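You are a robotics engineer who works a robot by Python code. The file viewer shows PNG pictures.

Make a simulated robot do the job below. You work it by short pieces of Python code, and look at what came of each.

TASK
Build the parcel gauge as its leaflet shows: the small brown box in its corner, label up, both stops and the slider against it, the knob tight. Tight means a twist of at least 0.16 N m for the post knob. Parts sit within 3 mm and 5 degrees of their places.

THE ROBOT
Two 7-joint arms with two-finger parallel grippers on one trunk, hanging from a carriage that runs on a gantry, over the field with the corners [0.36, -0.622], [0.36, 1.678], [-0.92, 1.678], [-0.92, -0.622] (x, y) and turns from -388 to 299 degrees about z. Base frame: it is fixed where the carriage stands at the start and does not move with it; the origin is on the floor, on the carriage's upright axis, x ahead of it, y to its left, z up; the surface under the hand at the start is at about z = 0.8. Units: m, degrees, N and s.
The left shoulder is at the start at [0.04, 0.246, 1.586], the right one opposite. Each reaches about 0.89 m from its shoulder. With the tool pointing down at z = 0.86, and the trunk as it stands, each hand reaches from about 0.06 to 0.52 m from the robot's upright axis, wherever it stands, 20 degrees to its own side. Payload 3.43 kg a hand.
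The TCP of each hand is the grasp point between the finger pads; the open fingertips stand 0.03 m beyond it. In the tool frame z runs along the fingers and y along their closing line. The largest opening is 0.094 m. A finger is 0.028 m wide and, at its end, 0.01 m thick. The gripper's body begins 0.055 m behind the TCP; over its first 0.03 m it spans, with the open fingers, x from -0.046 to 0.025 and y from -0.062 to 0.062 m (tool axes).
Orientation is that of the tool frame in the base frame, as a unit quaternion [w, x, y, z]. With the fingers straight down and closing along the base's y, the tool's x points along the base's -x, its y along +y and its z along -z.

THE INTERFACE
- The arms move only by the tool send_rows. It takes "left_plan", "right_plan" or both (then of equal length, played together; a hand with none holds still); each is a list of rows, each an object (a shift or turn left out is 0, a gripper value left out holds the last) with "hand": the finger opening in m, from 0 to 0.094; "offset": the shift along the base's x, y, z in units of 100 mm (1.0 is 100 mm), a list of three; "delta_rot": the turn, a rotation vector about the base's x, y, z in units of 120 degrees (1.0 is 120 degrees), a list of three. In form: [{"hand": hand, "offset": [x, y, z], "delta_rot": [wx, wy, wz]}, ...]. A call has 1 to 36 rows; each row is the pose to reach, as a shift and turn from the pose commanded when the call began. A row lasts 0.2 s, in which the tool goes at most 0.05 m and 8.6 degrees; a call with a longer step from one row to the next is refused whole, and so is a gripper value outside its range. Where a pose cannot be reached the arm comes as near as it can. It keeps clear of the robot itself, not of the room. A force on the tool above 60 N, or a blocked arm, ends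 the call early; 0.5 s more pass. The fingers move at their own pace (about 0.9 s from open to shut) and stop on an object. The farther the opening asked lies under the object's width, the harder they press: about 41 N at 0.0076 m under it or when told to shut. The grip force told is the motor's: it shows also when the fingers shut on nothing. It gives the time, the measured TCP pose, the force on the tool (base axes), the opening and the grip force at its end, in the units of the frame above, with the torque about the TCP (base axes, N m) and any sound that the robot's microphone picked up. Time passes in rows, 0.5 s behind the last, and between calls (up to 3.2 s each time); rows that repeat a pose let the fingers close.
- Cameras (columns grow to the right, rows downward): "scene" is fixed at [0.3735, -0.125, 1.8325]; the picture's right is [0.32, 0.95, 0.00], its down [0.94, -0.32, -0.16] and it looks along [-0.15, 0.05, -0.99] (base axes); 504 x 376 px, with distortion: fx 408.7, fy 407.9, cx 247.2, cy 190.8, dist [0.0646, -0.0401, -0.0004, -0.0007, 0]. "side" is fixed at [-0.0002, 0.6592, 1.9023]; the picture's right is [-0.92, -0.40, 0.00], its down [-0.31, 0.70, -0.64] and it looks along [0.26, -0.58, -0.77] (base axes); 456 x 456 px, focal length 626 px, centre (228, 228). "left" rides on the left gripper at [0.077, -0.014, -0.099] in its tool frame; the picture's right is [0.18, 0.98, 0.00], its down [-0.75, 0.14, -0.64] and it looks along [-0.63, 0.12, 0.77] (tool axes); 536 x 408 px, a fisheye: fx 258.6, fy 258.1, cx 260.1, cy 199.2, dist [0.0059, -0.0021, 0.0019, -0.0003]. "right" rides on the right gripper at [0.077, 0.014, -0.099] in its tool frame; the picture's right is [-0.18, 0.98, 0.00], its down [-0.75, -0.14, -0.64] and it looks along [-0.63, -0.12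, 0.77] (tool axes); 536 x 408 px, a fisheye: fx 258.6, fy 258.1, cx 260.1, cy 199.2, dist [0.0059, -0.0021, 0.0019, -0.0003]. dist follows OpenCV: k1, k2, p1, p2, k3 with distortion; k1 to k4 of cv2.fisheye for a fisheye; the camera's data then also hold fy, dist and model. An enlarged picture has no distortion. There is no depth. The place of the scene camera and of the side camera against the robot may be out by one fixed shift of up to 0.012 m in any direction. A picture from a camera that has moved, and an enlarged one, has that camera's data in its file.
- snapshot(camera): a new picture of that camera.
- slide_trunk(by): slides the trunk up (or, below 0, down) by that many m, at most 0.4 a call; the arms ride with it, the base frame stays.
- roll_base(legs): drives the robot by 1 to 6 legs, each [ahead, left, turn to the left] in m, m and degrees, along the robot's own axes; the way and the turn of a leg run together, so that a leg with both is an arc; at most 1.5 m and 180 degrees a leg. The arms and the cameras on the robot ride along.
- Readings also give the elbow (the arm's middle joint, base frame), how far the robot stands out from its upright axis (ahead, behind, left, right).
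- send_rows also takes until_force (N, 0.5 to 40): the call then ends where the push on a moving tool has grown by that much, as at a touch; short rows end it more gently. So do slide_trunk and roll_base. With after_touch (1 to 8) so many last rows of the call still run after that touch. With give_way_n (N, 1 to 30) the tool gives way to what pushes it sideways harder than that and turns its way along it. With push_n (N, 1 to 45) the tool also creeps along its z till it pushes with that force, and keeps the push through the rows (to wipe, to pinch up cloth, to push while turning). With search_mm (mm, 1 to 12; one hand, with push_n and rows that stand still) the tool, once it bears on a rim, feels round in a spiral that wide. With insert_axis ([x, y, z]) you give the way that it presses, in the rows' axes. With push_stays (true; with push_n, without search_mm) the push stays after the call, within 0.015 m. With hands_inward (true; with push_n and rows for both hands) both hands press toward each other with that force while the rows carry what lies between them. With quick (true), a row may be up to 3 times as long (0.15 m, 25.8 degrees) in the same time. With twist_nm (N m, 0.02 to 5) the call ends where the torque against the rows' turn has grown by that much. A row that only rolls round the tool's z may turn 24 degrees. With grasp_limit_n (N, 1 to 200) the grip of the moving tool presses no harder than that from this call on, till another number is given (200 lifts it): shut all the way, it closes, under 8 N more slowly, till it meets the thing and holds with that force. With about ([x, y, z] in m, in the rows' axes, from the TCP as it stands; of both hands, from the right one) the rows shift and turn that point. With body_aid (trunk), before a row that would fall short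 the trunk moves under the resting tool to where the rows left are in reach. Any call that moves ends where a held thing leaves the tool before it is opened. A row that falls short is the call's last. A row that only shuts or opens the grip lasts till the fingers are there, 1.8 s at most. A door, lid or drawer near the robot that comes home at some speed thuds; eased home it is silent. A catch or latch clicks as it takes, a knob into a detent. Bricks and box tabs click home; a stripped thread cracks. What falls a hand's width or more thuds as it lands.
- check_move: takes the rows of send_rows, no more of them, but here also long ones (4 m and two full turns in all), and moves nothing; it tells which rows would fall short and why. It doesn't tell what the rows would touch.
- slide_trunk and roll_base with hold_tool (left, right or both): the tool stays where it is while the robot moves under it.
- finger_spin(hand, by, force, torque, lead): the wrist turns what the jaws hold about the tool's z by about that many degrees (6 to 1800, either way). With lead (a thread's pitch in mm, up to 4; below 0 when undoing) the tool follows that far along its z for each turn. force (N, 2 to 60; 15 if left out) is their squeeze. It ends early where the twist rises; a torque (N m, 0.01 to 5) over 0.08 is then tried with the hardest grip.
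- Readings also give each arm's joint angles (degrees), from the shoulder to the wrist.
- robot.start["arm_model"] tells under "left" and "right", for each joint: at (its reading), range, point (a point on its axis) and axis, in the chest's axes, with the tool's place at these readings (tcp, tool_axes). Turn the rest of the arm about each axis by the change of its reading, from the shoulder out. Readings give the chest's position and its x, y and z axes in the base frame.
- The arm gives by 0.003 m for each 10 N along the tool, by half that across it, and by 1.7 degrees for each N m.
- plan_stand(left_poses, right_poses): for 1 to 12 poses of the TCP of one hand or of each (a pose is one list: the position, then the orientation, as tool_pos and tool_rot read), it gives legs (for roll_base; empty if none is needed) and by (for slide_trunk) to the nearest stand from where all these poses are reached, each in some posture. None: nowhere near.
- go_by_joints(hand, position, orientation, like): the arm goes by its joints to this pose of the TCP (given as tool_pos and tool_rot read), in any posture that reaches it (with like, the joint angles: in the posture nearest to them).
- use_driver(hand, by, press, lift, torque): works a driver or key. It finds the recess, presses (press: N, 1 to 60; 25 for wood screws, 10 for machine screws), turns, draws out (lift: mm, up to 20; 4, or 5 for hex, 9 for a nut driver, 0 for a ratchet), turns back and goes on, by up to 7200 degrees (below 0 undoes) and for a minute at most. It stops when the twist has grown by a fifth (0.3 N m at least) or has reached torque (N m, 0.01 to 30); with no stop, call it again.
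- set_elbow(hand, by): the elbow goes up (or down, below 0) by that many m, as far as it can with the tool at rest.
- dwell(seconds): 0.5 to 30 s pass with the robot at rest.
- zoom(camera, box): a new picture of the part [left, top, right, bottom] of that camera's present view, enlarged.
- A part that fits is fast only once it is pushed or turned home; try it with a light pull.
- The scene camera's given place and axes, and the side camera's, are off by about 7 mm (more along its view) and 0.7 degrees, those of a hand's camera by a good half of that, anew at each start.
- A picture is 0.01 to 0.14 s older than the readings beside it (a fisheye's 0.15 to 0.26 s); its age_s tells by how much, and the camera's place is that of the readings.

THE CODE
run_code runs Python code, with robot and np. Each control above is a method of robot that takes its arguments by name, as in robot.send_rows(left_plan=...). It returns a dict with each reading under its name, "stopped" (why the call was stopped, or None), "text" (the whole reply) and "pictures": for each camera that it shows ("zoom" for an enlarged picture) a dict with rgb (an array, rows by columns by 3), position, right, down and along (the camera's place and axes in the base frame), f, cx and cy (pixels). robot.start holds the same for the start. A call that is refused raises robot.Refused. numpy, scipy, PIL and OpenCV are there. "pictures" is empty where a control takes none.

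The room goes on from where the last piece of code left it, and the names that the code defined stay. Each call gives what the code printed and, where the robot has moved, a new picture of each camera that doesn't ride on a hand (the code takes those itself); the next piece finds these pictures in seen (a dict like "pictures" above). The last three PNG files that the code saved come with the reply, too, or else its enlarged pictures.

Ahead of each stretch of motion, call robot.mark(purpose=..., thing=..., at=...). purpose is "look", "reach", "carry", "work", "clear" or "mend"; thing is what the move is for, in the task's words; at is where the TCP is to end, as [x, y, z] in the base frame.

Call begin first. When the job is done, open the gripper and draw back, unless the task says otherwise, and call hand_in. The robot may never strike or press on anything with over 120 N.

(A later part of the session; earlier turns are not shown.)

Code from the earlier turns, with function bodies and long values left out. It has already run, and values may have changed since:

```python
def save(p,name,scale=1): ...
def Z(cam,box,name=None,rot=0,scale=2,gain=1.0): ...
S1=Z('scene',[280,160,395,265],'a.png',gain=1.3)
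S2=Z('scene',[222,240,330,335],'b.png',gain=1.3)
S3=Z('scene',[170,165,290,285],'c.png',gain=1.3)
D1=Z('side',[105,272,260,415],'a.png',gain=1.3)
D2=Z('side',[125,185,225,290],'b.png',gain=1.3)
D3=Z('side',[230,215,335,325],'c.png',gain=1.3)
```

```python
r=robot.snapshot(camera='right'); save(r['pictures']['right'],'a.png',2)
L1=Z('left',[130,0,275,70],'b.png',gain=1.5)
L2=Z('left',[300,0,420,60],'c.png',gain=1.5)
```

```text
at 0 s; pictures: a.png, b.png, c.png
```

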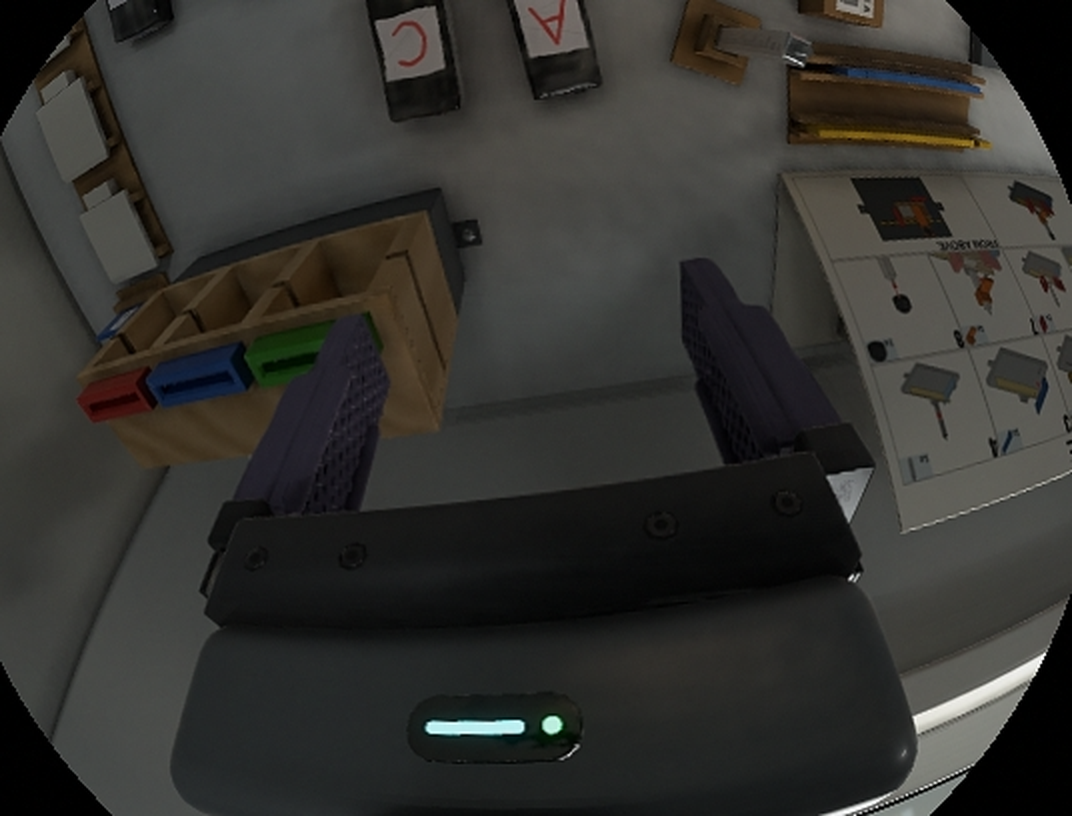

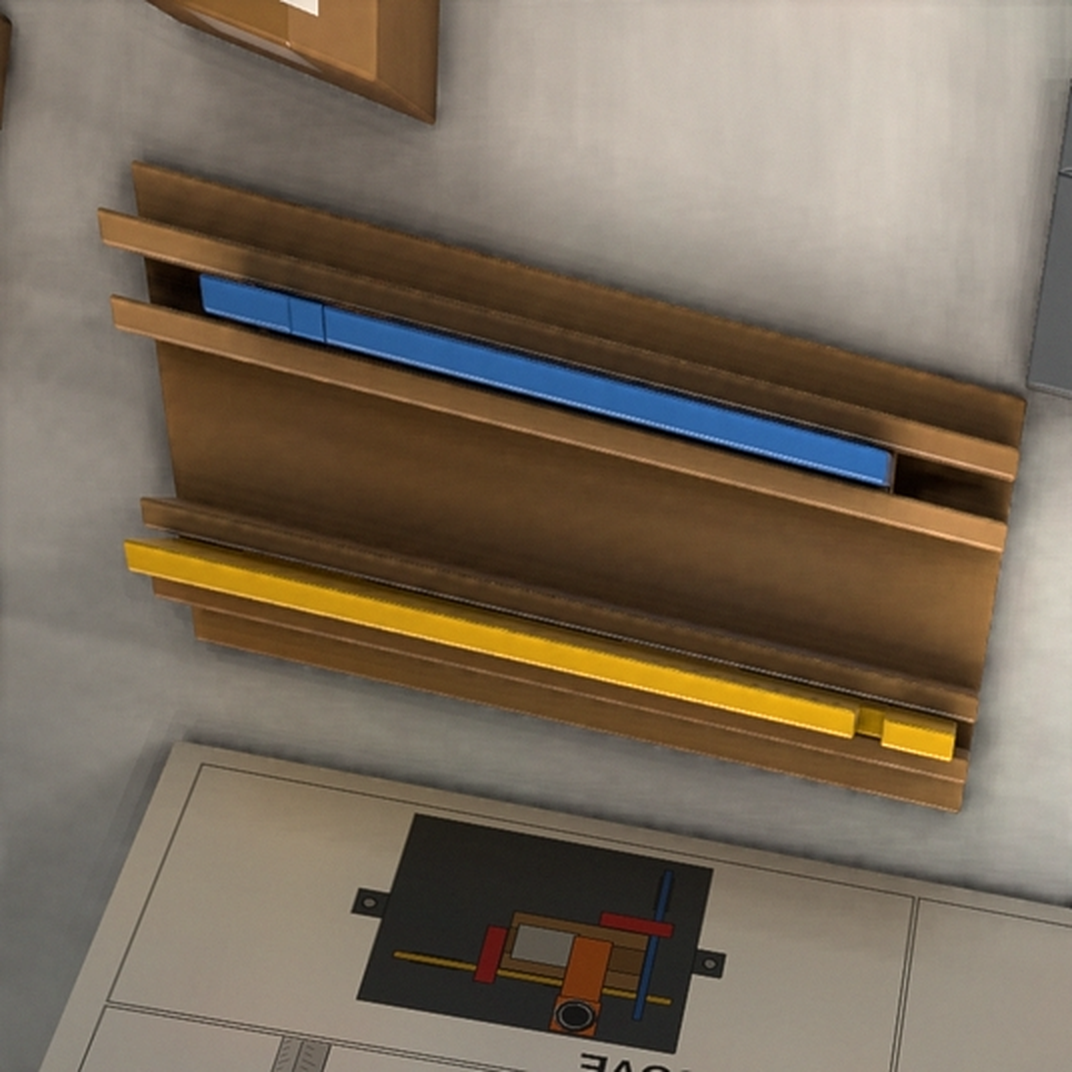

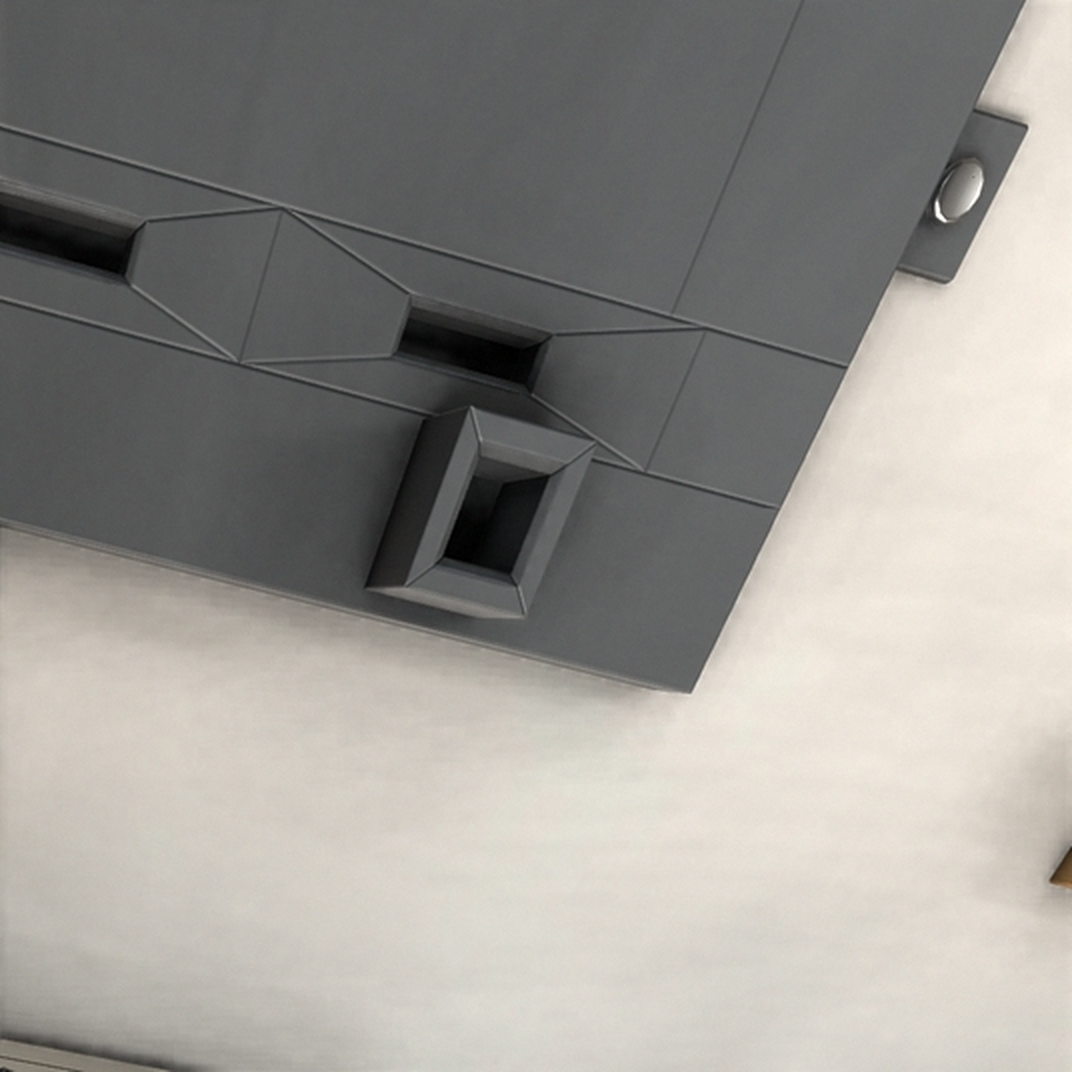

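```python
from scipy.spatial.transform import Rotation as Ro
from scipy.optimize import least_squares
np.set_printoptions(precision=4,suppress=True,linewidth=150)
def ray0(p,u,v,s=2):
    d=(u/s-p['cx'])/p['f']*p['right']+(v/s-p['cy'])/p['f']*p['down']+p['along']
    return p['position'],d/np.linalg.norm(d)
def tri(rs):
    A=np.zeros((3,3));b=np.zeros(3)
    for o,d in rs:
        M=np.eye(3)-np.outer(d,d);A+=M;b+=M@o
    x=np.linalg.solve(A,b)
    return x,[round(1000*np.linalg.norm(np.cross(x-o,d)),1) for o,d in rs]
for p,c in ((S1,'scene'),(S2,'scene'),(S3,'scene'),(D1,'side'),(D2,'side'),(D3,'side'),(L1,'left'),(L2,'left')): p['cam']=c
OBS={
'A':[(S1,135,222),(D1,859,256),(D3,195,783),(S3,852,163)],
'B':[(S1,731,27),(D1,574,829)],
'C':[(S1,311,724),(D1,379,75),(S2,778,170),(D2,405,816),(L1,1030,384)],
'D':[(D1,52,604),(L2,692,691)],
'k1':[(S1,667,502),(D1,271,374),(L2,471,407)],
'k2':[(S1,753,477),(D1,230,446),(L2,597,442)],
'k3':[(S1,783,561),(D1,147,412),(L2,525,616)],
'k4':[(S1,700,587),(D1,191,342),(L2,367,587)],
'm1':[(S1,504,482),(D1,410,332),(L2,283,208)],
'm2':[(S1,524,547),(D1,347,310),(L2,241,360)],
'm3':[(S1,772,392),(D1,268,581),(L2,706,328)],
'm4':[(S1,794,456),(D1,201,554),(L2,644,471)],
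'm5':[(S1,689,248),(D1,435,625)],
'm6':[(S1,750,223),(D1,403,688)],
'scr1':[(S1,187,492),(D1,622,153),(S3,897,399)],
'scr2':[(S1,850,271),(D1,284,762),(L2,960,188)],
'Ye1':[(S2,860,412),(D2,138,627),(L1,955,743)],
'Ye0':[(S2,214,622),(D2,520,74),(L1,127,557)],
'Yn1':[(S2,803,432),(D2,174,574),(L1,883,732)],
'Yn0':[(S2,779,441),(D2,193,554),(L1,855,724)],
'Be1':[(S2,726,275),(D2,373,621),(L1,891,470)],
'Be0':[(S2,244,430),(L1,202,293)],
'Bn0':[(S2,304,411),(L1,290,314),(D2,607,265)],
'Bn1':[(S2,327,404),(L1,325,324)],
'r1a':[(S3,366,141),(D3,706,232)],
'r1b':[(S3,397,125),(D3,697,270)],
'r1c':[(S3,455,245),(D3,489,227)],
'r1d':[(S3,424,261),(D3,500,188)],
'r2a':[(S3,628,291),(D3,270,346)],
'r2b':[(S3,746,215),(D3,238,519)],
'r2c':[(S3,763,242),(D3,186,515)],
'r2d':[(S3,645,318),(D3,218,341)],
'knob':[(S3,772,84),(D3,379,769)],
}
for k,o in OBS.items():
    x,e=tri([ray0(*a) for a in o]); print(k,x,e)
```

```text
A [0.2397 0.0169 0.8162] [np.float64(7.3), np.float64(7.2), np.float64(7.3), np.float64(7.3)]
B [0.2414 0.2426 0.8125] [np.float64(6.6), np.float64(6.6)]
C [0.426  0.0185 0.8184] [np.float64(3.5), np.float64(8.3), np.float64(4.1), np.float64(7.7), np.float64(10.2)]
D [0.425  0.2451 0.8224] [np.float64(6.5), np.float64(6.5)]
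k1 [0.3937 0.1548 0.8465] [np.float64(3.8), np.float64(8.4), np.float64(7.0)]
k2 [0.3939 0.1841 0.8475] [np.float64(4.6), np.float64(9.5), np.float64(6.5)]
k3 [0.4236 0.1837 0.8484] [np.float64(4.4), np.float64(8.5), np.float64(6.3)]
k4 [0.4246 0.1522 0.842 ] [np.float64(3.4), np.float64(7.6), np.float64(4.3)]
m1 [0.3689 0.1099 0.8197] [np.float64(4.3), np.float64(9.9), np.float64(6.7)]
m2 [0.3923 0.1098 0.8189] [np.float64(4.3), np.float64(9.2), np.float64(7.0)]
m3 [0.3691 0.2097 0.8191] [np.float64(4.7), np.float64(9.3), np.float64(6.0)]
m4 [0.3928 0.2094 0.8193] [np.float64(4.3), np.float64(8.4), np.float64(6.1)]
m5 [0.3113 0.1988 0.8145] [np.float64(6.4), np.float64(6.4)]
m6 [0.3103 0.2224 0.8148] [np.float64(6.0), np.float64(6.0)]
scr1 [0.3371 0.0048 0.8052] [np.float64(4.4), np.float64(8.5), np.float64(4.1)]
scr2 [0.338  0.257  0.8056] [np.float64(4.7), np.float64(8.1), np.float64(5.6)]
Ye1 [0.4983 0.0149 0.8514] [np.float64(3.9), np.float64(8.4), np.float64(7.6)]
Ye0 [ 0.497  -0.1865  0.8443] [np.float64(1.4), np.float64(10.1), np.float64(8.8)]
Yn1 [ 0.4988 -0.0031  0.8502] [np.float64(3.4), np.float64(8.7), np.float64(7.8)]
Yn0 [ 0.4986 -0.0107  0.8492] [np.float64(3.8), np.float64(9.4), np.float64(8.1)]
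Be1 [ 0.4489 -0.0093  0.8489] [np.float64(3.6), np.float64(10.0), np.float64(8.6)]
Be0 [ 0.4514 -0.161   0.8265] [np.float64(0.8), np.float64(0.8)]
Bn0 [ 0.4483 -0.1426  0.8381] [np.float64(2.1), np.float64(6.0), np.float64(7.8)]
Bn1 [ 0.4519 -0.1349  0.8248] [np.float64(0.4), np.float64(0.4)]
r1a [ 0.1753 -0.1644  0.8557] [np.float64(8.5), np.float64(8.5)]
r1b [ 0.1733 -0.1511  0.8566] [np.float64(8.5), np.float64(8.5)]
r1c [ 0.2259 -0.1439  0.8563] [np.float64(7.5), np.float64(7.5)]
r1d [ 0.2279 -0.1571  0.8562] [np.float64(7.5), np.float64(7.5)]
r2a [ 0.2636 -0.0867  0.8554] [np.float64(7.7), np.float64(7.7)]
r2b [ 0.2506 -0.0342  0.8557] [np.float64(7.3), np.float64(7.3)]
r2c [ 0.2628 -0.0312  0.8545] [np.float64(7.0), np.float64(7.0)]
r2d [ 0.2759 -0.0836  0.8547] [np.float64(7.1), np.float64(7.1)]
knob [ 0.1993 -0.0032  0.819 ] [np.float64(7.3), np.float64(7.3)]
at 0 s; pictures: none, as the robot has not moved
```

```python
STATE=robot.start
_Z=Z
def Z(cam,box,name=None,rot=0,scale=2,gain=1.0):
    p=_Z(cam,box,name,rot,scale,gain); p['cam']=cam
    if cam in('left','right'):
        p['tpos']=np.array(STATE[cam+'_tool_pos']); p['trot']=np.array(STATE[cam+'_tool_rot'])
    return p
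for p in (L1,L2): p['tpos']=np.array(STATE['left_tool_pos']); p['trot']=np.array(STATE['left_tool_rot'])
R1=Z('right',[390,10,500,85],'a.png',gain=2)
R2=Z('right',[328,0,418,55],'b.png',gain=2)
S4=Z('scene',[172,268,240,325],'c.png',gain=1.4)
for p in (R1,R2): print({a:(b if a!='rgb' else b.shape) for a,b in p.items()})
```

```text
{'position': array([ 0.4103, -0.3953,  1.2107]), 'right': array([0.1854, 0.9826, 0.0018]), 'down': array([ 0.7532, -0.1433,  0.6421]), 'along': array([ 0.6312, -0.1177, -0.7666]), 'f': 330.2, 'cx': -172.4, 'cy': 708.1, 'age_s': 0.159, 'rgb': (536, 536, 3), 'cam': 'right', 'tpos': array([ 0.4879, -0.4092,  1.1107]), 'trot': array([0.   , 0.   , 1.   , 0.001])}
{'position': array([ 0.4103, -0.3953,  1.2107]), 'right': array([0.1854, 0.9826, 0.0018]), 'down': array([ 0.7532, -0.1433,  0.6421]), 'along': array([ 0.6312, -0.1177, -0.7666]), 'f': 861.3, 'cx': -259.5, 'cy': 1046.3, 'age_s': 0.159, 'rgb': (536, 536, 3), 'cam': 'right', 'tpos': array([ 0.4879, -0.4092,  1.1107]), 'trot': array([0.   , 0.   , 1.   , 0.001])}
at 0 s; pictures: a.png, b.png, c.png
```

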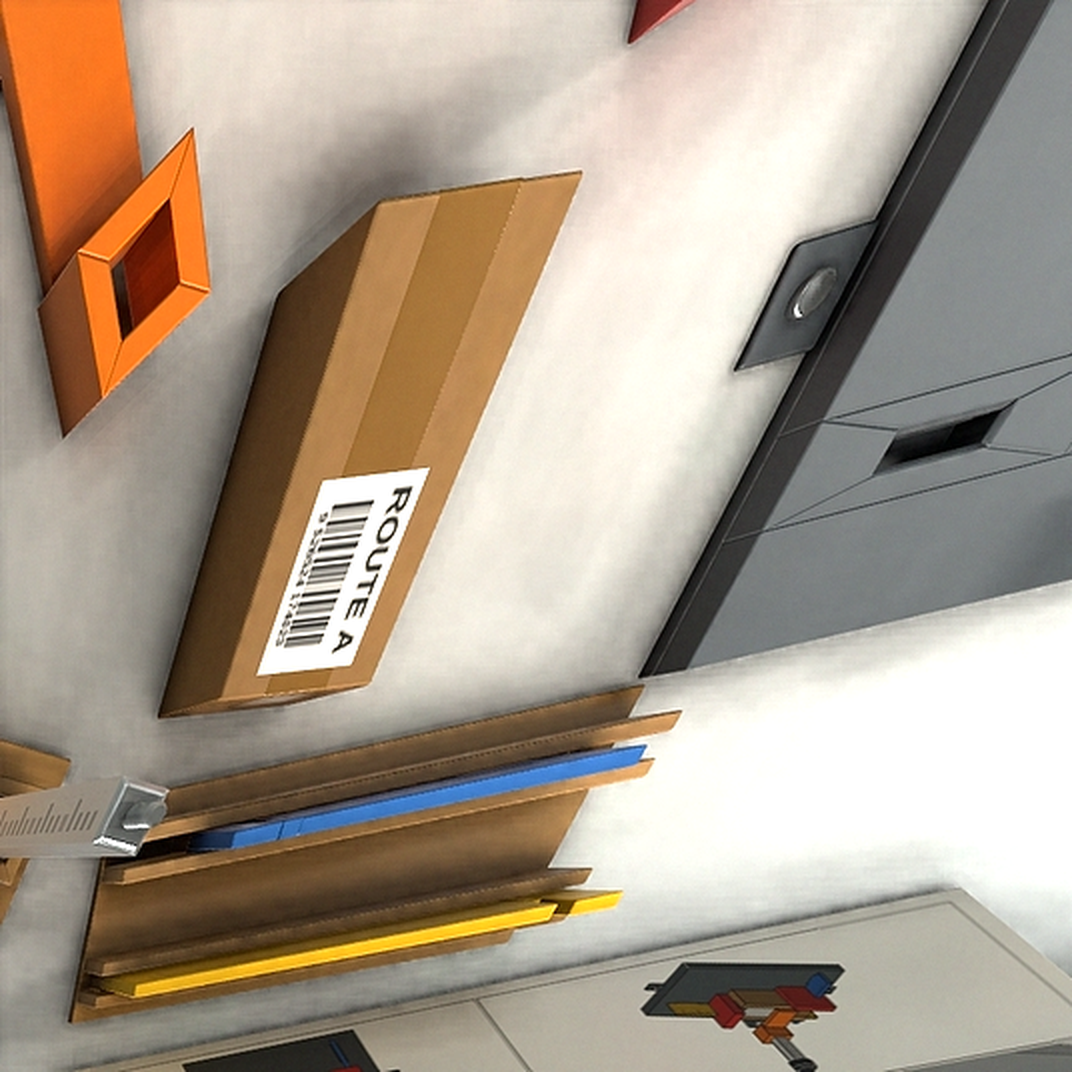

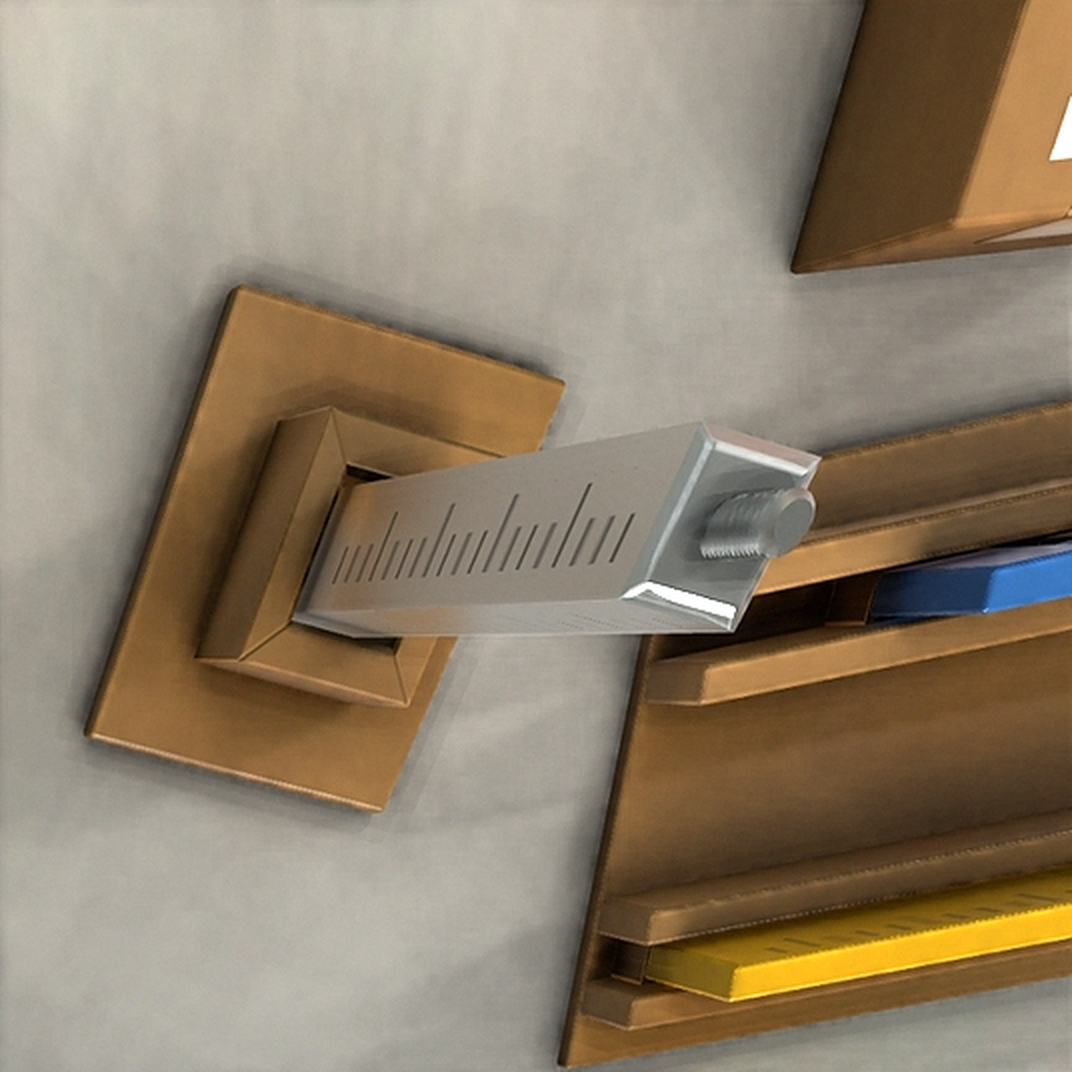

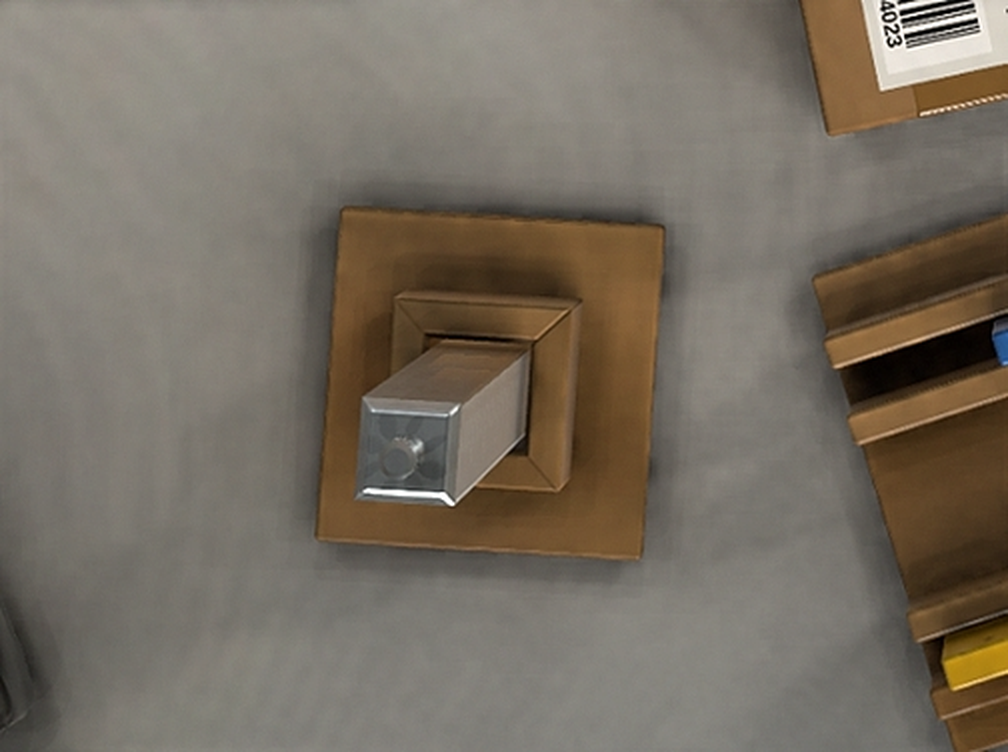

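```python
p=Z('scene',[192,288,218,308],'a.png',gain=1.6)
p=Z('left',[258,120,290,152],'b.png',180,gain=1.8)
p=Z('right',[355,8,412,40],'c.png',gain=2)
```

```text
at 0 s; pictures: a.png, b.png, c.png
```

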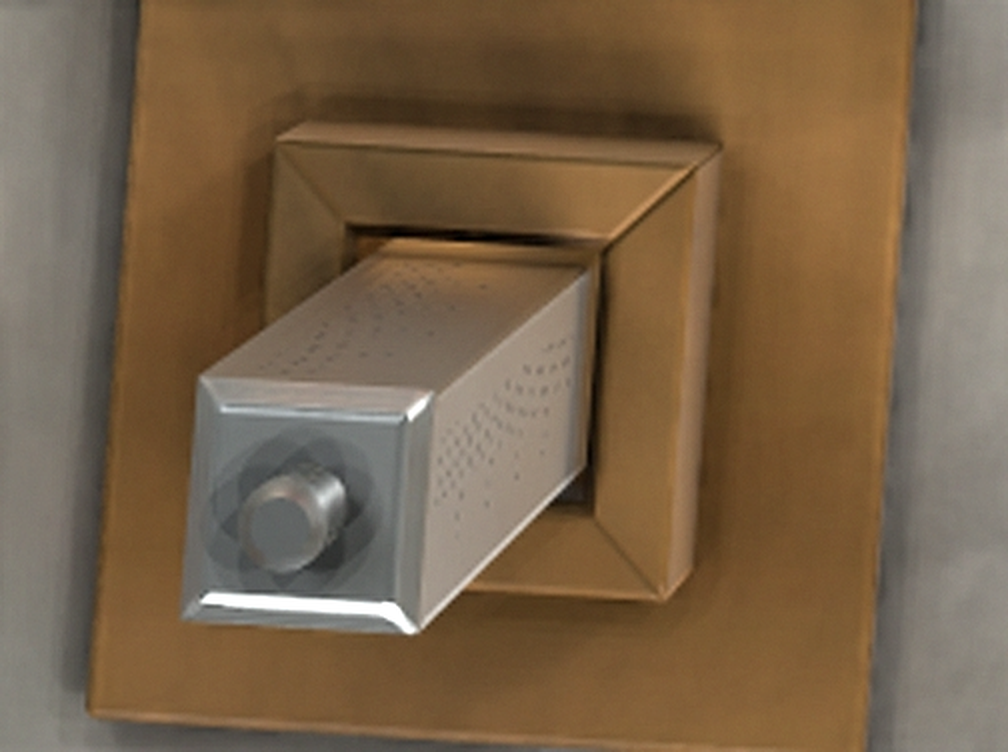

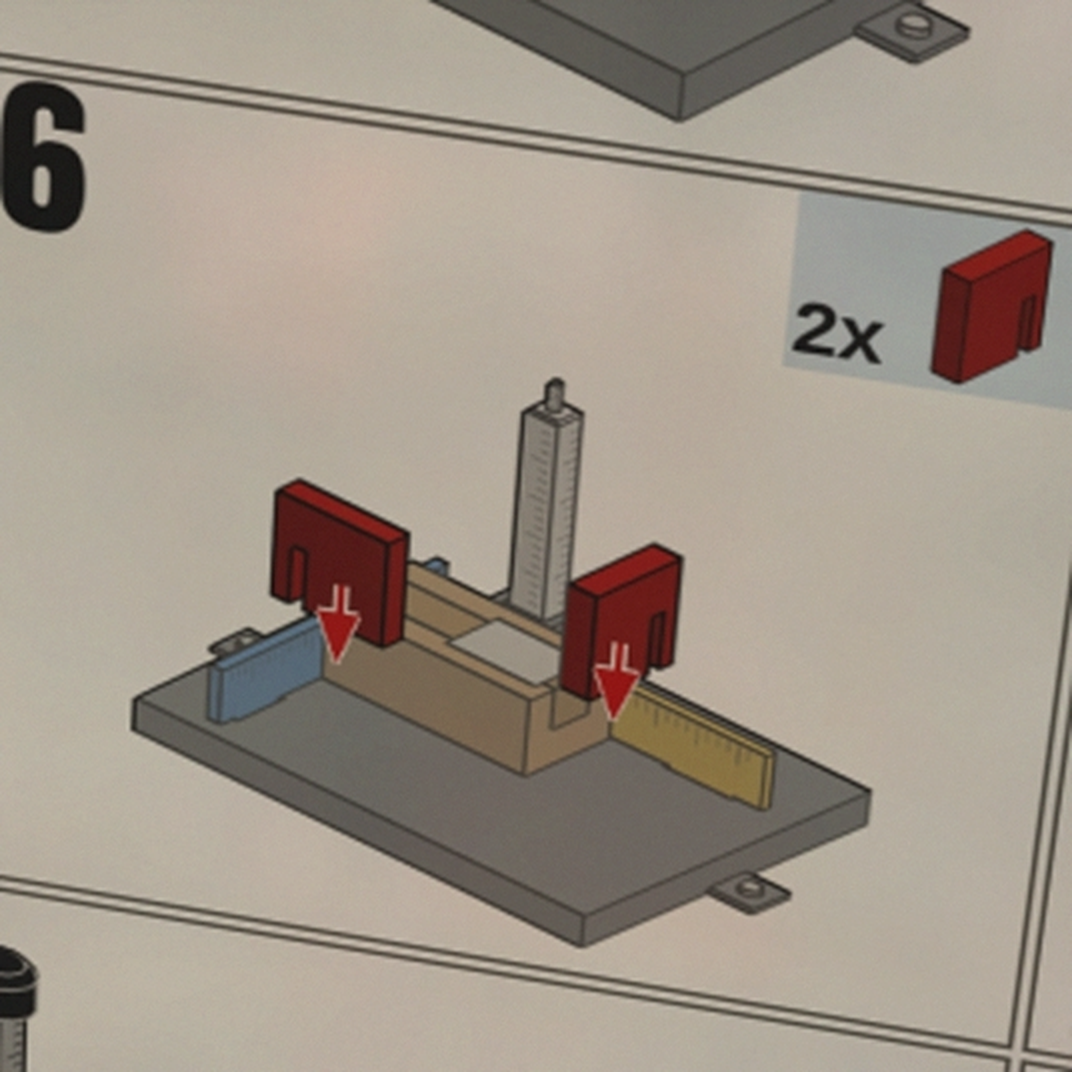

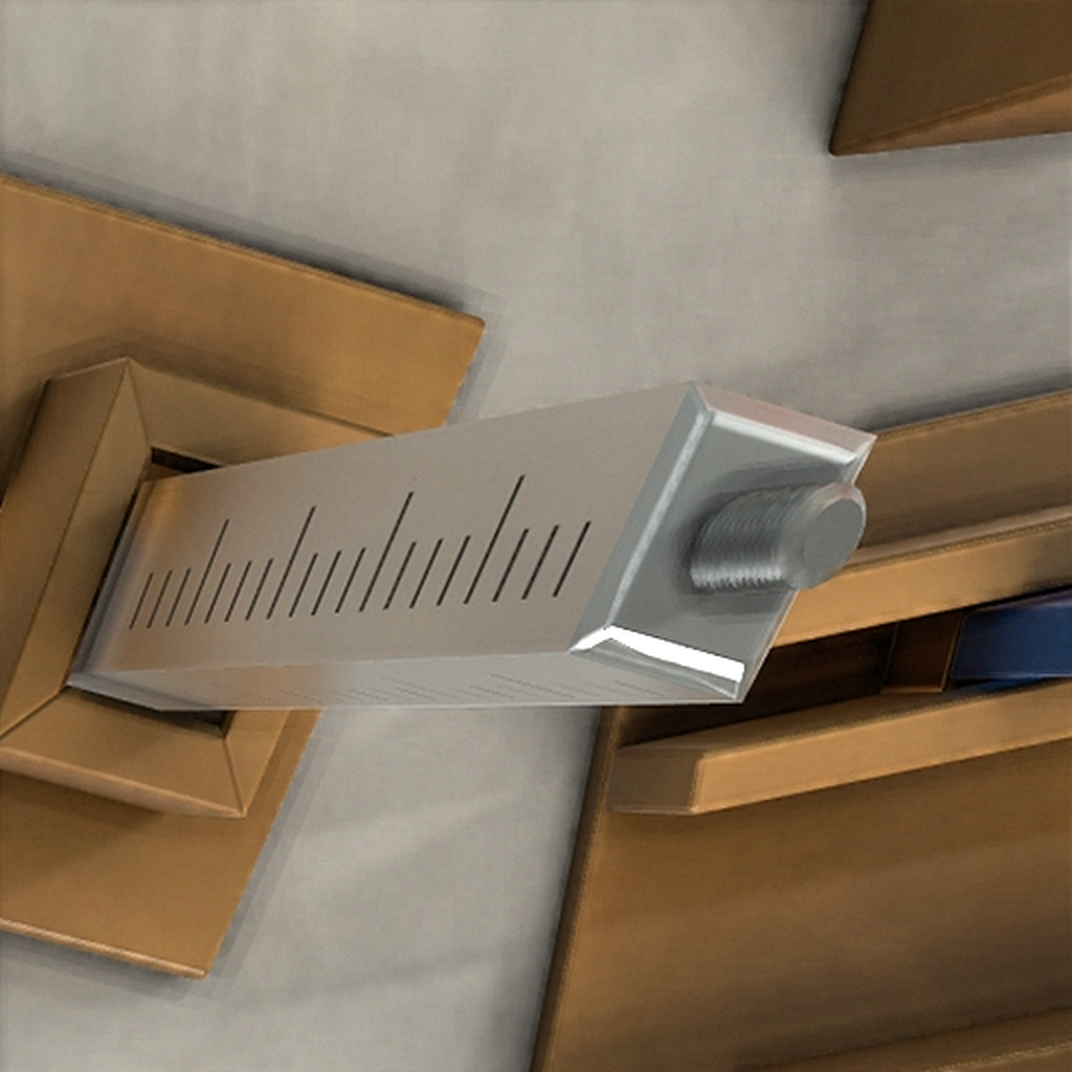

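```python
def add(name,*o): OBS.setdefault(name,[]).extend(o)
add('C',(R1,689,670)); add('scr1',(R1,817,292))
add('Ye1',(R1,620,899)); add('Ye0',(R1,134,988),(R2,735,984)); add('Yn0',(R1,554,912)); add('Be1',(R1,642,752)); add('Be0',(R1,237,841),(R2,989,590))
add('bx1',(S3,455,451),(R1,380,201)); add('bx2',(S3,596,421),(R1,583,171))
add('bx3',(S3,650,678),(S2,325,264),(R1,371,683),(L1,376,81)); add('bx4',(S3,506,707),(S2,141,301),(R1,221,697),(R2,955,220),(S4,828,134))
add('bx4b',(R1,159,717),(R2,791,272))
add('lb1',(S2,143,130),(R1,323,480)); add('lb2',(S2,255,107),(R1,429,467)); add('lb3',(S2,286,254),(R1,350,666),(L1,318,15)); add('lb4',(S2,174,277),(R1,257,675),(S4,880,90),(R2,1050,160))
add('sl1',(S3,313,432),(R1,193,128)); add('sl2',(S3,371,490),(R1,209,291)); add('sl3',(S3,312,546),(R1,103,399)); add('sl4',(S3,256,490),(R1,79,249))
add('pt',(S4,397,459),(R2,793,523))
add('p1',(S4,362,396),(R2,704,421)); add('p2',(S4,461,402),(R2,822,457)); add('p3',(S4,454,506),(R2,735,632)); add('p4',(S4,354,500),(R2,621,598))
add('h1',(S4,342,208),(R2,238,286)); add('h2',(S4,663,227),(R2,565,381)); add('h3',(S4,641,558),(R2,380,812)); add('h4',(S4,316,540),(R2,87,737))
add('m7',(S1,257,564),(D1,525,133),(R1,821,420),(L1,1059,174)); add('m8',(S1,279,630),(D1,464,111),(R1,764,532))
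add('rk1',(S2,134,388),(L1,133,162),(S4,813,278)); add('rk2',(S2,221,676),(L1,196,638),(R2,562,1065),(R1,72,1021)); add('rk3',(S2,871,462),(L1,959,811),(D2,80,724))
def qR(q): return Ro.from_quat([q[1],q[2],q[3],q[0]]).as_matrix()
CAMS=['scene','side','left','right']
CAL={c:np.zeros(6) for c in CAMS}
PD={}   # per-stand pose noise
def pkey(p): return (p['cam'],)+tuple(np.round(p['position'],4))+tuple(np.round(p['along'],3))
def campose(p,cal=None,pd=None):
    cal=CAL if cal is None else cal; pd=PD if pd is None else pd
    Rc=np.stack([p['right'],p['down'],p['along']],1); U,_,Vt=np.linalg.svd(Rc); Rc=U@Vt
    d=cal[p['cam']]
    o=p['position']+Rc@d[:3]; Rn=Rc@Ro.from_rotvec(d[3:]).as_matrix()
    k=pkey(p)
    if k in pd:
        e=pd[k]; Re=Ro.from_rotvec(e[3:]).as_matrix()
        o=p['tpos']+Re@(o-p['tpos'])+e[:3]; Rn=Re@Rn
    return o,Rn
def proj(p,X,s=2,cal=None,pd=None):
    o,R=campose(p,cal,pd); c=(np.atleast_2d(X)-o)@R
    uv=np.stack([p['f']*c[:,0]/c[:,2]+p['cx'],p['f']*c[:,1]/c[:,2]+p['cy']],1)*s
    return uv[0] if np.ndim(X)==1 else uv
def ray(p,u,v,s=2):
    o,R=campose(p); d=R@np.array([(u/s-p['cx'])/p['f'],(v/s-p['cy'])/p['f'],1]); return o,d/np.linalg.norm(d)
def onz(p,u,v,z):
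    o,d=ray(p,u,v); return o+d*(z-o[2])/d[2]
PT={}
LEVEL=[['A','B','C','D','m1','m2','m3','m4','m5','m6','m7','m8'],['k1','k2','k3','k4'],['bx1','bx2','bx3','bx4'],['Ye0','Ye1','Yn0','Yn1'],['Be0','Be1','Bn0','Bn1'],['r1a','r1b','r1c','r1d','r2a','r2b','r2c','r2d'],['sl1','sl2','sl3','sl4'],['p1','p2','p3','p4'],['h1','h2','h3','h4']]
EXTRA=[]
def BA(verbose=True):
    names=[k for k in OBS if len(OBS[k])>=2]
    X0=np.array([PT[k] if k in PT else tri([ray(*a) for a in OBS[k]])[0] for k in names])
    pics={}
    for i,k in enumerate(names):
        for p,u,v in OBS[k]: pics.setdefault(id(p),[p,[],[],[]]); pics[id(p)][1].append(i); pics[id(p)][2].append((u,v)); pics[id(p)][3].append(k)
    keys=sorted({pkey(v[0]) for v in pics.values() if v[0]['cam'] in('left','right')})
    def unpack(x):
        cal={c:x[6*i:6*i+6] for i,c in enumerate(CAMS)}; n=24
        pd={k:x[n+6*i:n+6*i+6] for i,k in enumerate(keys)}; n+=6*len(keys)
        return cal,pd,x[n:].reshape(-1,3)
    def res(x,det=False):
        cal,pd,X=unpack(x); r=[]; D=[]
        for p,ii,uv,ks in pics.values():
            e=proj(p,X[ii],2,cal,pd)-np.array(uv); r.append(e.ravel()/1.5); D+=[(k,p['cam'],ee) for k,ee in zip(ks,e)]
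        for c in CAMS:
            sp,sr=(0.008,0.008) if c in('scene','side') else (0.003,0.005)
            r.append(cal[c][:3]/sp); r.append(cal[c][3:]/sr)
        for k in keys: r.append(pd[k][:3]/0.0003); r.append(pd[k][3:]/0.001)
        P=dict(zip(names,X))
        for g in LEVEL:
            z=np.array([P[k][2] for k in g if k in P])
            if len(z)>1: r.append((z-z.mean())/0.0004)
        for f in EXTRA: r.append(np.atleast_1d(f(P,cal,pd)))
        return D if det else np.concatenate(r)
    x0=np.concatenate([CAL[c] for c in CAMS]+[PD.get(k,np.zeros(6)) for k in keys]+[X0.ravel()])
    s=least_squares(res,x0,loss='soft_l1',f_scale=2.0,x_scale=0.001,max_nfev=40)
    cal,pd,X=unpack(s.x); CAL.update(cal); PD.update(pd); PT.update(zip(names,X))
    D=res(s.x,True); print('rms px',np.sqrt(np.mean([e@e for _,_,e in D])))
    for k,c,e in D:
        if np.linalg.norm(e)>4.5: print(' out',k,c,e)
    for c in CAMS: print(c,CAL[c][:3]*1000,np.degrees(CAL[c][3:]))
    if verbose:
        for k in names: print(k,PT[k])
BA()
```

```text
rms px 23.94032119696076
 out A scene [-14.2824 -14.9833]
 out B scene [-13.4461 -12.9865]
 out C scene [-1.819  -9.0005]
 out k1 scene [  1.3639 -11.2862]
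 out k2 scene [ -2.0184 -13.7105]
 out k3 scene [  0.1375 -13.3845]
 out k4 scene [-9.0601 -5.5742]
 out m1 scene [ -3.748  -12.1597]
 out m2 scene [ -0.5438 -12.5673]
 out m3 scene [ -3.0569 -13.3667]
 out m4 scene [ -0.4839 -12.4909]
 out m5 scene [-13.4138 -12.9507]
 out m6 scene [-12.5693 -11.9671]
 out scr1 scene [-5.9418 -8.4885]
 out scr2 scene [ -0.7866 -13.3091]
 out m7 scene [2.9165 7.223 ]
 out m8 scene [ -7.2488 -11.4599]
 out A side [-20.929    0.7064]
 out B side [-21.2271  -0.1025]
 out C side [-24.6608   1.3593]
 out D side [-20.5657  -0.8834]
 out k1 side [-25.9692  -0.1879]
 out k2 side [-29.5469  -1.3954]
 out k3 side [-26.4199  -2.4928]
 out k4 side [-23.1227  -0.0528]
 out m1 side [-29.3552   2.4117]
 out m2 side [-27.193    1.4357]
 out m3 side [-28.9906  -0.9571]
 out m4 side [-25.9892  -1.7392]
 out m5 side [-19.9993  -0.5941]
 out m6 side [-18.8339  -0.6008]
 out scr1 side [-26.2719  -3.2095]
 out scr2 side [-25.7864  -1.6049]
 out m7 side [-43.0915   4.0454]
 out m8 side [-21.4244  -4.4884]
 out A side [-29.7826   1.5919]
 out r1a side [-33.1591   4.5174]
 out r1b side [-33.4876   4.4476]
 out r1c side [-29.0816   2.9868]
 out r1d side [-29.2615   3.0944]
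 out r2a side [-30.4346   1.8636]
 out r2b side [-29.9525   1.6108]
 out r2c side [-28.5009   1.3285]
 out r2d side [-28.3255   1.5329]
 out knob side [-29.8073   2.0893]
 out A scene [-12.5447 -13.1011]
 out scr1 scene [-4.6767 -6.8473]
 out r1a scene [-15.1287 -16.0678]
 out r1b scene [-15.1512 -16.1252]
 out r1c scene [-13.3594 -14.1637]
 out r1d scene [-13.5424 -14.3523]
 out r2a scene [-13.7562 -14.6115]
 out r2b scene [-13.179  -13.9004]
 out r2c scene [-12.5955 -13.2498]
 out r2d scene [-12.8582 -13.6274]
 out knob scene [-12.4811 -13.1829]
 out bx3 scene [ 6.7748 -2.6114]
 out C scene [ -3.5829 -11.8422]
 out Ye1 scene [  0.5729 -11.1613]
 out Ye0 scene [ 1.7552 -6.8188]
 out Yn1 scene [  2.0237 -11.6931]
 out Yn0 scene [  0.3124 -12.1925]
 out Be1 scene [ -0.6719 -11.6941]
 out Be0 scene [12.9208 -3.4874]
 out Bn0 scene [-4.7906 -5.4119]
 out bx3 scene [ 7.6829 -3.7097]
 out lb3 scene [10.4278 -4.9807]
 out rk2 scene [12.657  -7.3141]
 out rk3 scene [  2.0313 -14.2684]
 out C side [-34.0002   0.2016]
 out Ye1 side [-35.3305   6.2333]
 out Ye0 side [-36.6911  10.4132]
 out Yn1 side [-36.0257   3.3312]
 out Yn0 side [-39.1506   5.0677]
 out Be1 side [-40.5157   9.4183]
 out Bn0 side [-28.6019  10.6451]
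 out rk3 side [-36.8835   1.0871]
 out C left [-28.2494 -41.4485]
 out Ye1 left [-25.4093 -22.0085]
 out Ye0 left [-38.0416 -40.3902]
 out Yn1 left [-23.1015 -26.7837]
 out Yn0 left [-25.5337 -26.0144]
 out Be1 left [-29.6382 -34.2676]
 out Be0 left [-15.1419 -21.6088]
 out Bn0 left [-25.3271 -29.846 ]
 out bx3 left [-20.8672 -18.595 ]
 out lb3 left [-14.1114 -14.6781]
 out m7 left [  -3.4841 -152.3406]
 out rk2 left [-11.0521 -17.3187]
 out rk3 left [-20.4381 -21.603 ]
 out C right [ 0.2258 -8.0951]
 out scr1 right [-1.44   -9.6762]
 out Ye1 right [ 4.3181 -2.1229]
 out Be0 right [-5.8209  4.1061]
 out bx3 right [-10.5141   9.8465]
 out lb3 right [-7.5618  8.179 ]
 out m7 right [-30.694   31.1443]
 out m8 right [ -0.6386 -10.661 ]
 out rk2 right [-4.1914  5.427 ]
 out D left [  1.3976 -32.0218]
 out k1 left [-16.6548 -32.7348]
 out k2 left [-13.9648 -30.7776]
 out k3 left [-15.0607 -25.505 ]
 out k4 left [  1.5338 -24.2861]
 out m1 left [-15.4116 -35.8906]
 out m2 left [-18.5117 -31.1086]
 out m3 left [-11.7946 -28.2041]
 out m4 left [-13.1646 -25.0218]
 out scr2 left [-13.5457 -23.6385]
 out Ye0 right [-6.822 -3.179]
 out Be0 right [-5.605  12.9478]
 out bx4 right [-0.4544  6.0532]
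 out lb4 right [-0.8725  6.0095]
 out p3 right [-1.3495  6.4741]
 out p4 right [-0.959   5.8165]
 out h2 right [-0.7184  7.9823]
 out h3 right [-1.2721  8.2233]
 out h4 right [-0.2439  6.907 ]
 out rk2 right [-4.7439 10.9086]
 out bx4 scene [-2.6467 -5.3684]
 out h2 scene [-1.975  -5.0251]
 out h3 scene [-1.4801 -6.9022]
 out h4 scene [-1.4417 -5.4695]
scene [0. 0. 0.] [0. 0. 0.]
side [0. 0. 0.] [0. 0. 0.]
left [0. 0. 0.] [0. 0. 0.]
right [0. 0. 0.] [0. 0. 0.]
A [0.2397 0.0168 0.8163]
B [0.2414 0.2426 0.8124]
C [0.4263 0.0187 0.8195]
D [0.425  0.2451 0.8225]
k1 [0.3937 0.1547 0.8465]
k2 [0.3939 0.1841 0.8475]
k3 [0.4236 0.1837 0.8485]
k4 [0.4246 0.1522 0.842 ]
m1 [0.3689 0.1099 0.8197]
m2 [0.3923 0.1098 0.8189]
m3 [0.3691 0.2097 0.8191]
m4 [0.3928 0.2094 0.8193]
m5 [0.3113 0.1988 0.8144]
m6 [0.3103 0.2224 0.8148]
scr1 [0.3377 0.0054 0.8077]
scr2 [0.338  0.257  0.8056]
Ye1 [0.499  0.0144 0.8489]
Ye0 [ 0.4961 -0.1845  0.8483]
Yn1 [ 0.4988 -0.0031  0.8502]
Yn0 [ 0.4989 -0.0109  0.8483]
Be1 [ 0.4491 -0.0096  0.8476]
Be0 [ 0.4495 -0.1562  0.845 ]
Bn0 [ 0.4483 -0.1426  0.8382]
Bn1 [ 0.4519 -0.1348  0.8248]
r1a [ 0.1753 -0.1644  0.8557]
r1b [ 0.1733 -0.1511  0.8566]
r1c [ 0.2259 -0.1439  0.8563]
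r1d [ 0.2279 -0.1571  0.8562]
r2a [ 0.2636 -0.0867  0.8554]
r2b [ 0.2506 -0.0342  0.8557]
r2c [ 0.2628 -0.0312  0.8545]
r2d [ 0.2759 -0.0836  0.8547]
knob [ 0.1994 -0.0033  0.819 ]
bx1 [ 0.3068 -0.1655  0.8455]
bx2 [ 0.3127 -0.1109  0.8444]
bx3 [ 0.4114 -0.1195  0.8388]
bx4 [ 0.4038 -0.177   0.8476]
bx4b [ 0.4103 -0.3953  1.2107]
lb1 [ 0.3566 -0.161   0.847 ]
lb2 [ 0.3604 -0.1272  0.8459]
lb3 [ 0.4048 -0.1287  0.839 ]
lb4 [ 0.3999 -0.1658  0.8474]
sl1 [ 0.2817 -0.2158  0.8339]
sl2 [ 0.3094 -0.2016  0.8321]
sl3 [ 0.3231 -0.2295  0.8325]
sl4 [ 0.2955 -0.2435  0.8344]
pt [ 0.4269 -0.2509  0.9546]
p1 [ 0.4167 -0.2553  0.9403]
p2 [ 0.4226 -0.2407  0.9394]
p3 [ 0.4373 -0.2466  0.9398]
p4 [ 0.4313 -0.2612  0.9408]
h1 [ 0.3895 -0.2672  0.814 ]
h2 [ 0.4111 -0.2127  0.8123]
h3 [ 0.4655 -0.2345  0.812 ]
h4 [ 0.4436 -0.2891  0.8145]
m7 [0.3751 0.0203 0.8135]
m8 [0.3916 0.0178 0.8196]
rk1 [ 0.4311 -0.1912  0.7834]
rk2 [ 0.5187 -0.1872  0.8007]
rk3 [0.5188 0.0192 0.8062]
at 0 s; pictures: none, as the robot has not moved
```

```python
del OBS['bx4b']; OBS['m7']=OBS['m7'][:3]; add('m8',(L1,1059,174)); PT.clear()
BA()
```

```text
rms px 3.238173497458967
 out Ye0 scene [1.0807 4.4898]
 out Bn0 side [ 10.86   -14.5327]
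 out k4 left [31.9068  0.3299]
scene [ 8.5041  2.3076 -5.3675] [ 0.3901 -0.2441 -0.2505]
side [-9.9588 13.6387  5.0529] [ 0.2223 -0.1689 -0.0965]
left [-0.6446 -2.3223 -0.8813] [ 0.0694 -0.0713  0.2722]
right [-0.8311  1.5421 -0.7429] [-0.0782  0.1447 -0.111 ]
A [0.2426 0.0263 0.814 ]
B [0.243  0.2525 0.8139]
C [0.4283 0.0264 0.8141]
D [0.4284 0.2525 0.8142]
k1 [0.3946 0.1622 0.8412]
k2 [0.3948 0.192  0.8414]
k3 [0.4246 0.1917 0.8415]
k4 [0.425  0.1611 0.8408]
m1 [0.3697 0.1166 0.8143]
m2 [0.3931 0.1168 0.8141]
m3 [0.3696 0.2173 0.8141]
m4 [0.3934 0.2172 0.8141]
m5 [0.3131 0.2089 0.8141]
m6 [0.312  0.2325 0.8142]
scr1 [0.3382 0.0135 0.802 ]
scr2 [0.338  0.2647 0.802 ]
Ye1 [0.5007 0.0209 0.8434]
Ye0 [ 0.4987 -0.1797  0.8432]
Yn1 [0.501  0.0028 0.8433]
Yn0 [ 0.5006 -0.0046  0.8431]
Be1 [ 0.4505 -0.0033  0.843 ]
Be0 [ 0.4487 -0.1541  0.843 ]
Bn0 [ 0.4487 -0.1353  0.8427]
Bn1 [ 0.4489 -0.1284  0.8429]
r1a [ 0.1789 -0.1566  0.8517]
r1b [ 0.1769 -0.1436  0.8518]
r1c [ 0.2298 -0.1358  0.8517]
r1d [ 0.2318 -0.149   0.8517]
r2a [ 0.267  -0.0778  0.8516]
r2b [ 0.2539 -0.0252  0.8518]
r2c [ 0.266  -0.0217  0.8515]
r2d [ 0.2794 -0.0744  0.8515]
knob [0.2025 0.006  0.8168]
bx1 [ 0.3046 -0.1608  0.8379]
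bx2 [ 0.3104 -0.1055  0.8378]
bx3 [ 0.4098 -0.1157  0.838 ]
bx4 [ 0.4033 -0.1715  0.8383]
lb1 [ 0.355  -0.1556  0.8386]
lb2 [ 0.3588 -0.1213  0.8383]
lb3 [ 0.403  -0.1262  0.8385]
lb4 [ 0.3993 -0.1602  0.8388]
sl1 [ 0.2785 -0.2115  0.8236]
sl2 [ 0.3071 -0.1974  0.8234]
sl3 [ 0.3214 -0.2258  0.8234]
sl4 [ 0.2923 -0.2398  0.8236]
pt [ 0.4277 -0.2464  0.9468]
p1 [ 0.4172 -0.2509  0.9319]
p2 [ 0.4231 -0.2362  0.9317]
p3 [ 0.4382 -0.242   0.9318]
p4 [ 0.4321 -0.2569  0.9321]
h1 [ 0.389  -0.2636  0.8015]
h2 [ 0.4108 -0.2079  0.8015]
h3 [ 0.4665 -0.2299  0.8014]
h4 [ 0.4446 -0.2858  0.8014]
m7 [0.3696 0.0265 0.8137]
m8 [0.3938 0.0264 0.8141]
rk1 [ 0.4285 -0.1843  0.7985]
rk2 [ 0.5182 -0.1853  0.7994]
rk3 [0.521  0.0254 0.7988]
at 0 s; pictures: none, as the robot has not moved
```

```python
OBS['k4'][2]=(L2,405,586); OBS['Bn0']=OBS['Bn0'][:2]
G1=Z('side',[35,75,150,190],'a.png',gain=1.8)
S5=Z('scene',[308,216,384,250],'b.png',gain=1.6)
S6=Z('scene',[345,168,383,196],'c.png',gain=1.6)
```

```text
at 0 s; pictures: a.png, b.png, c.png
```

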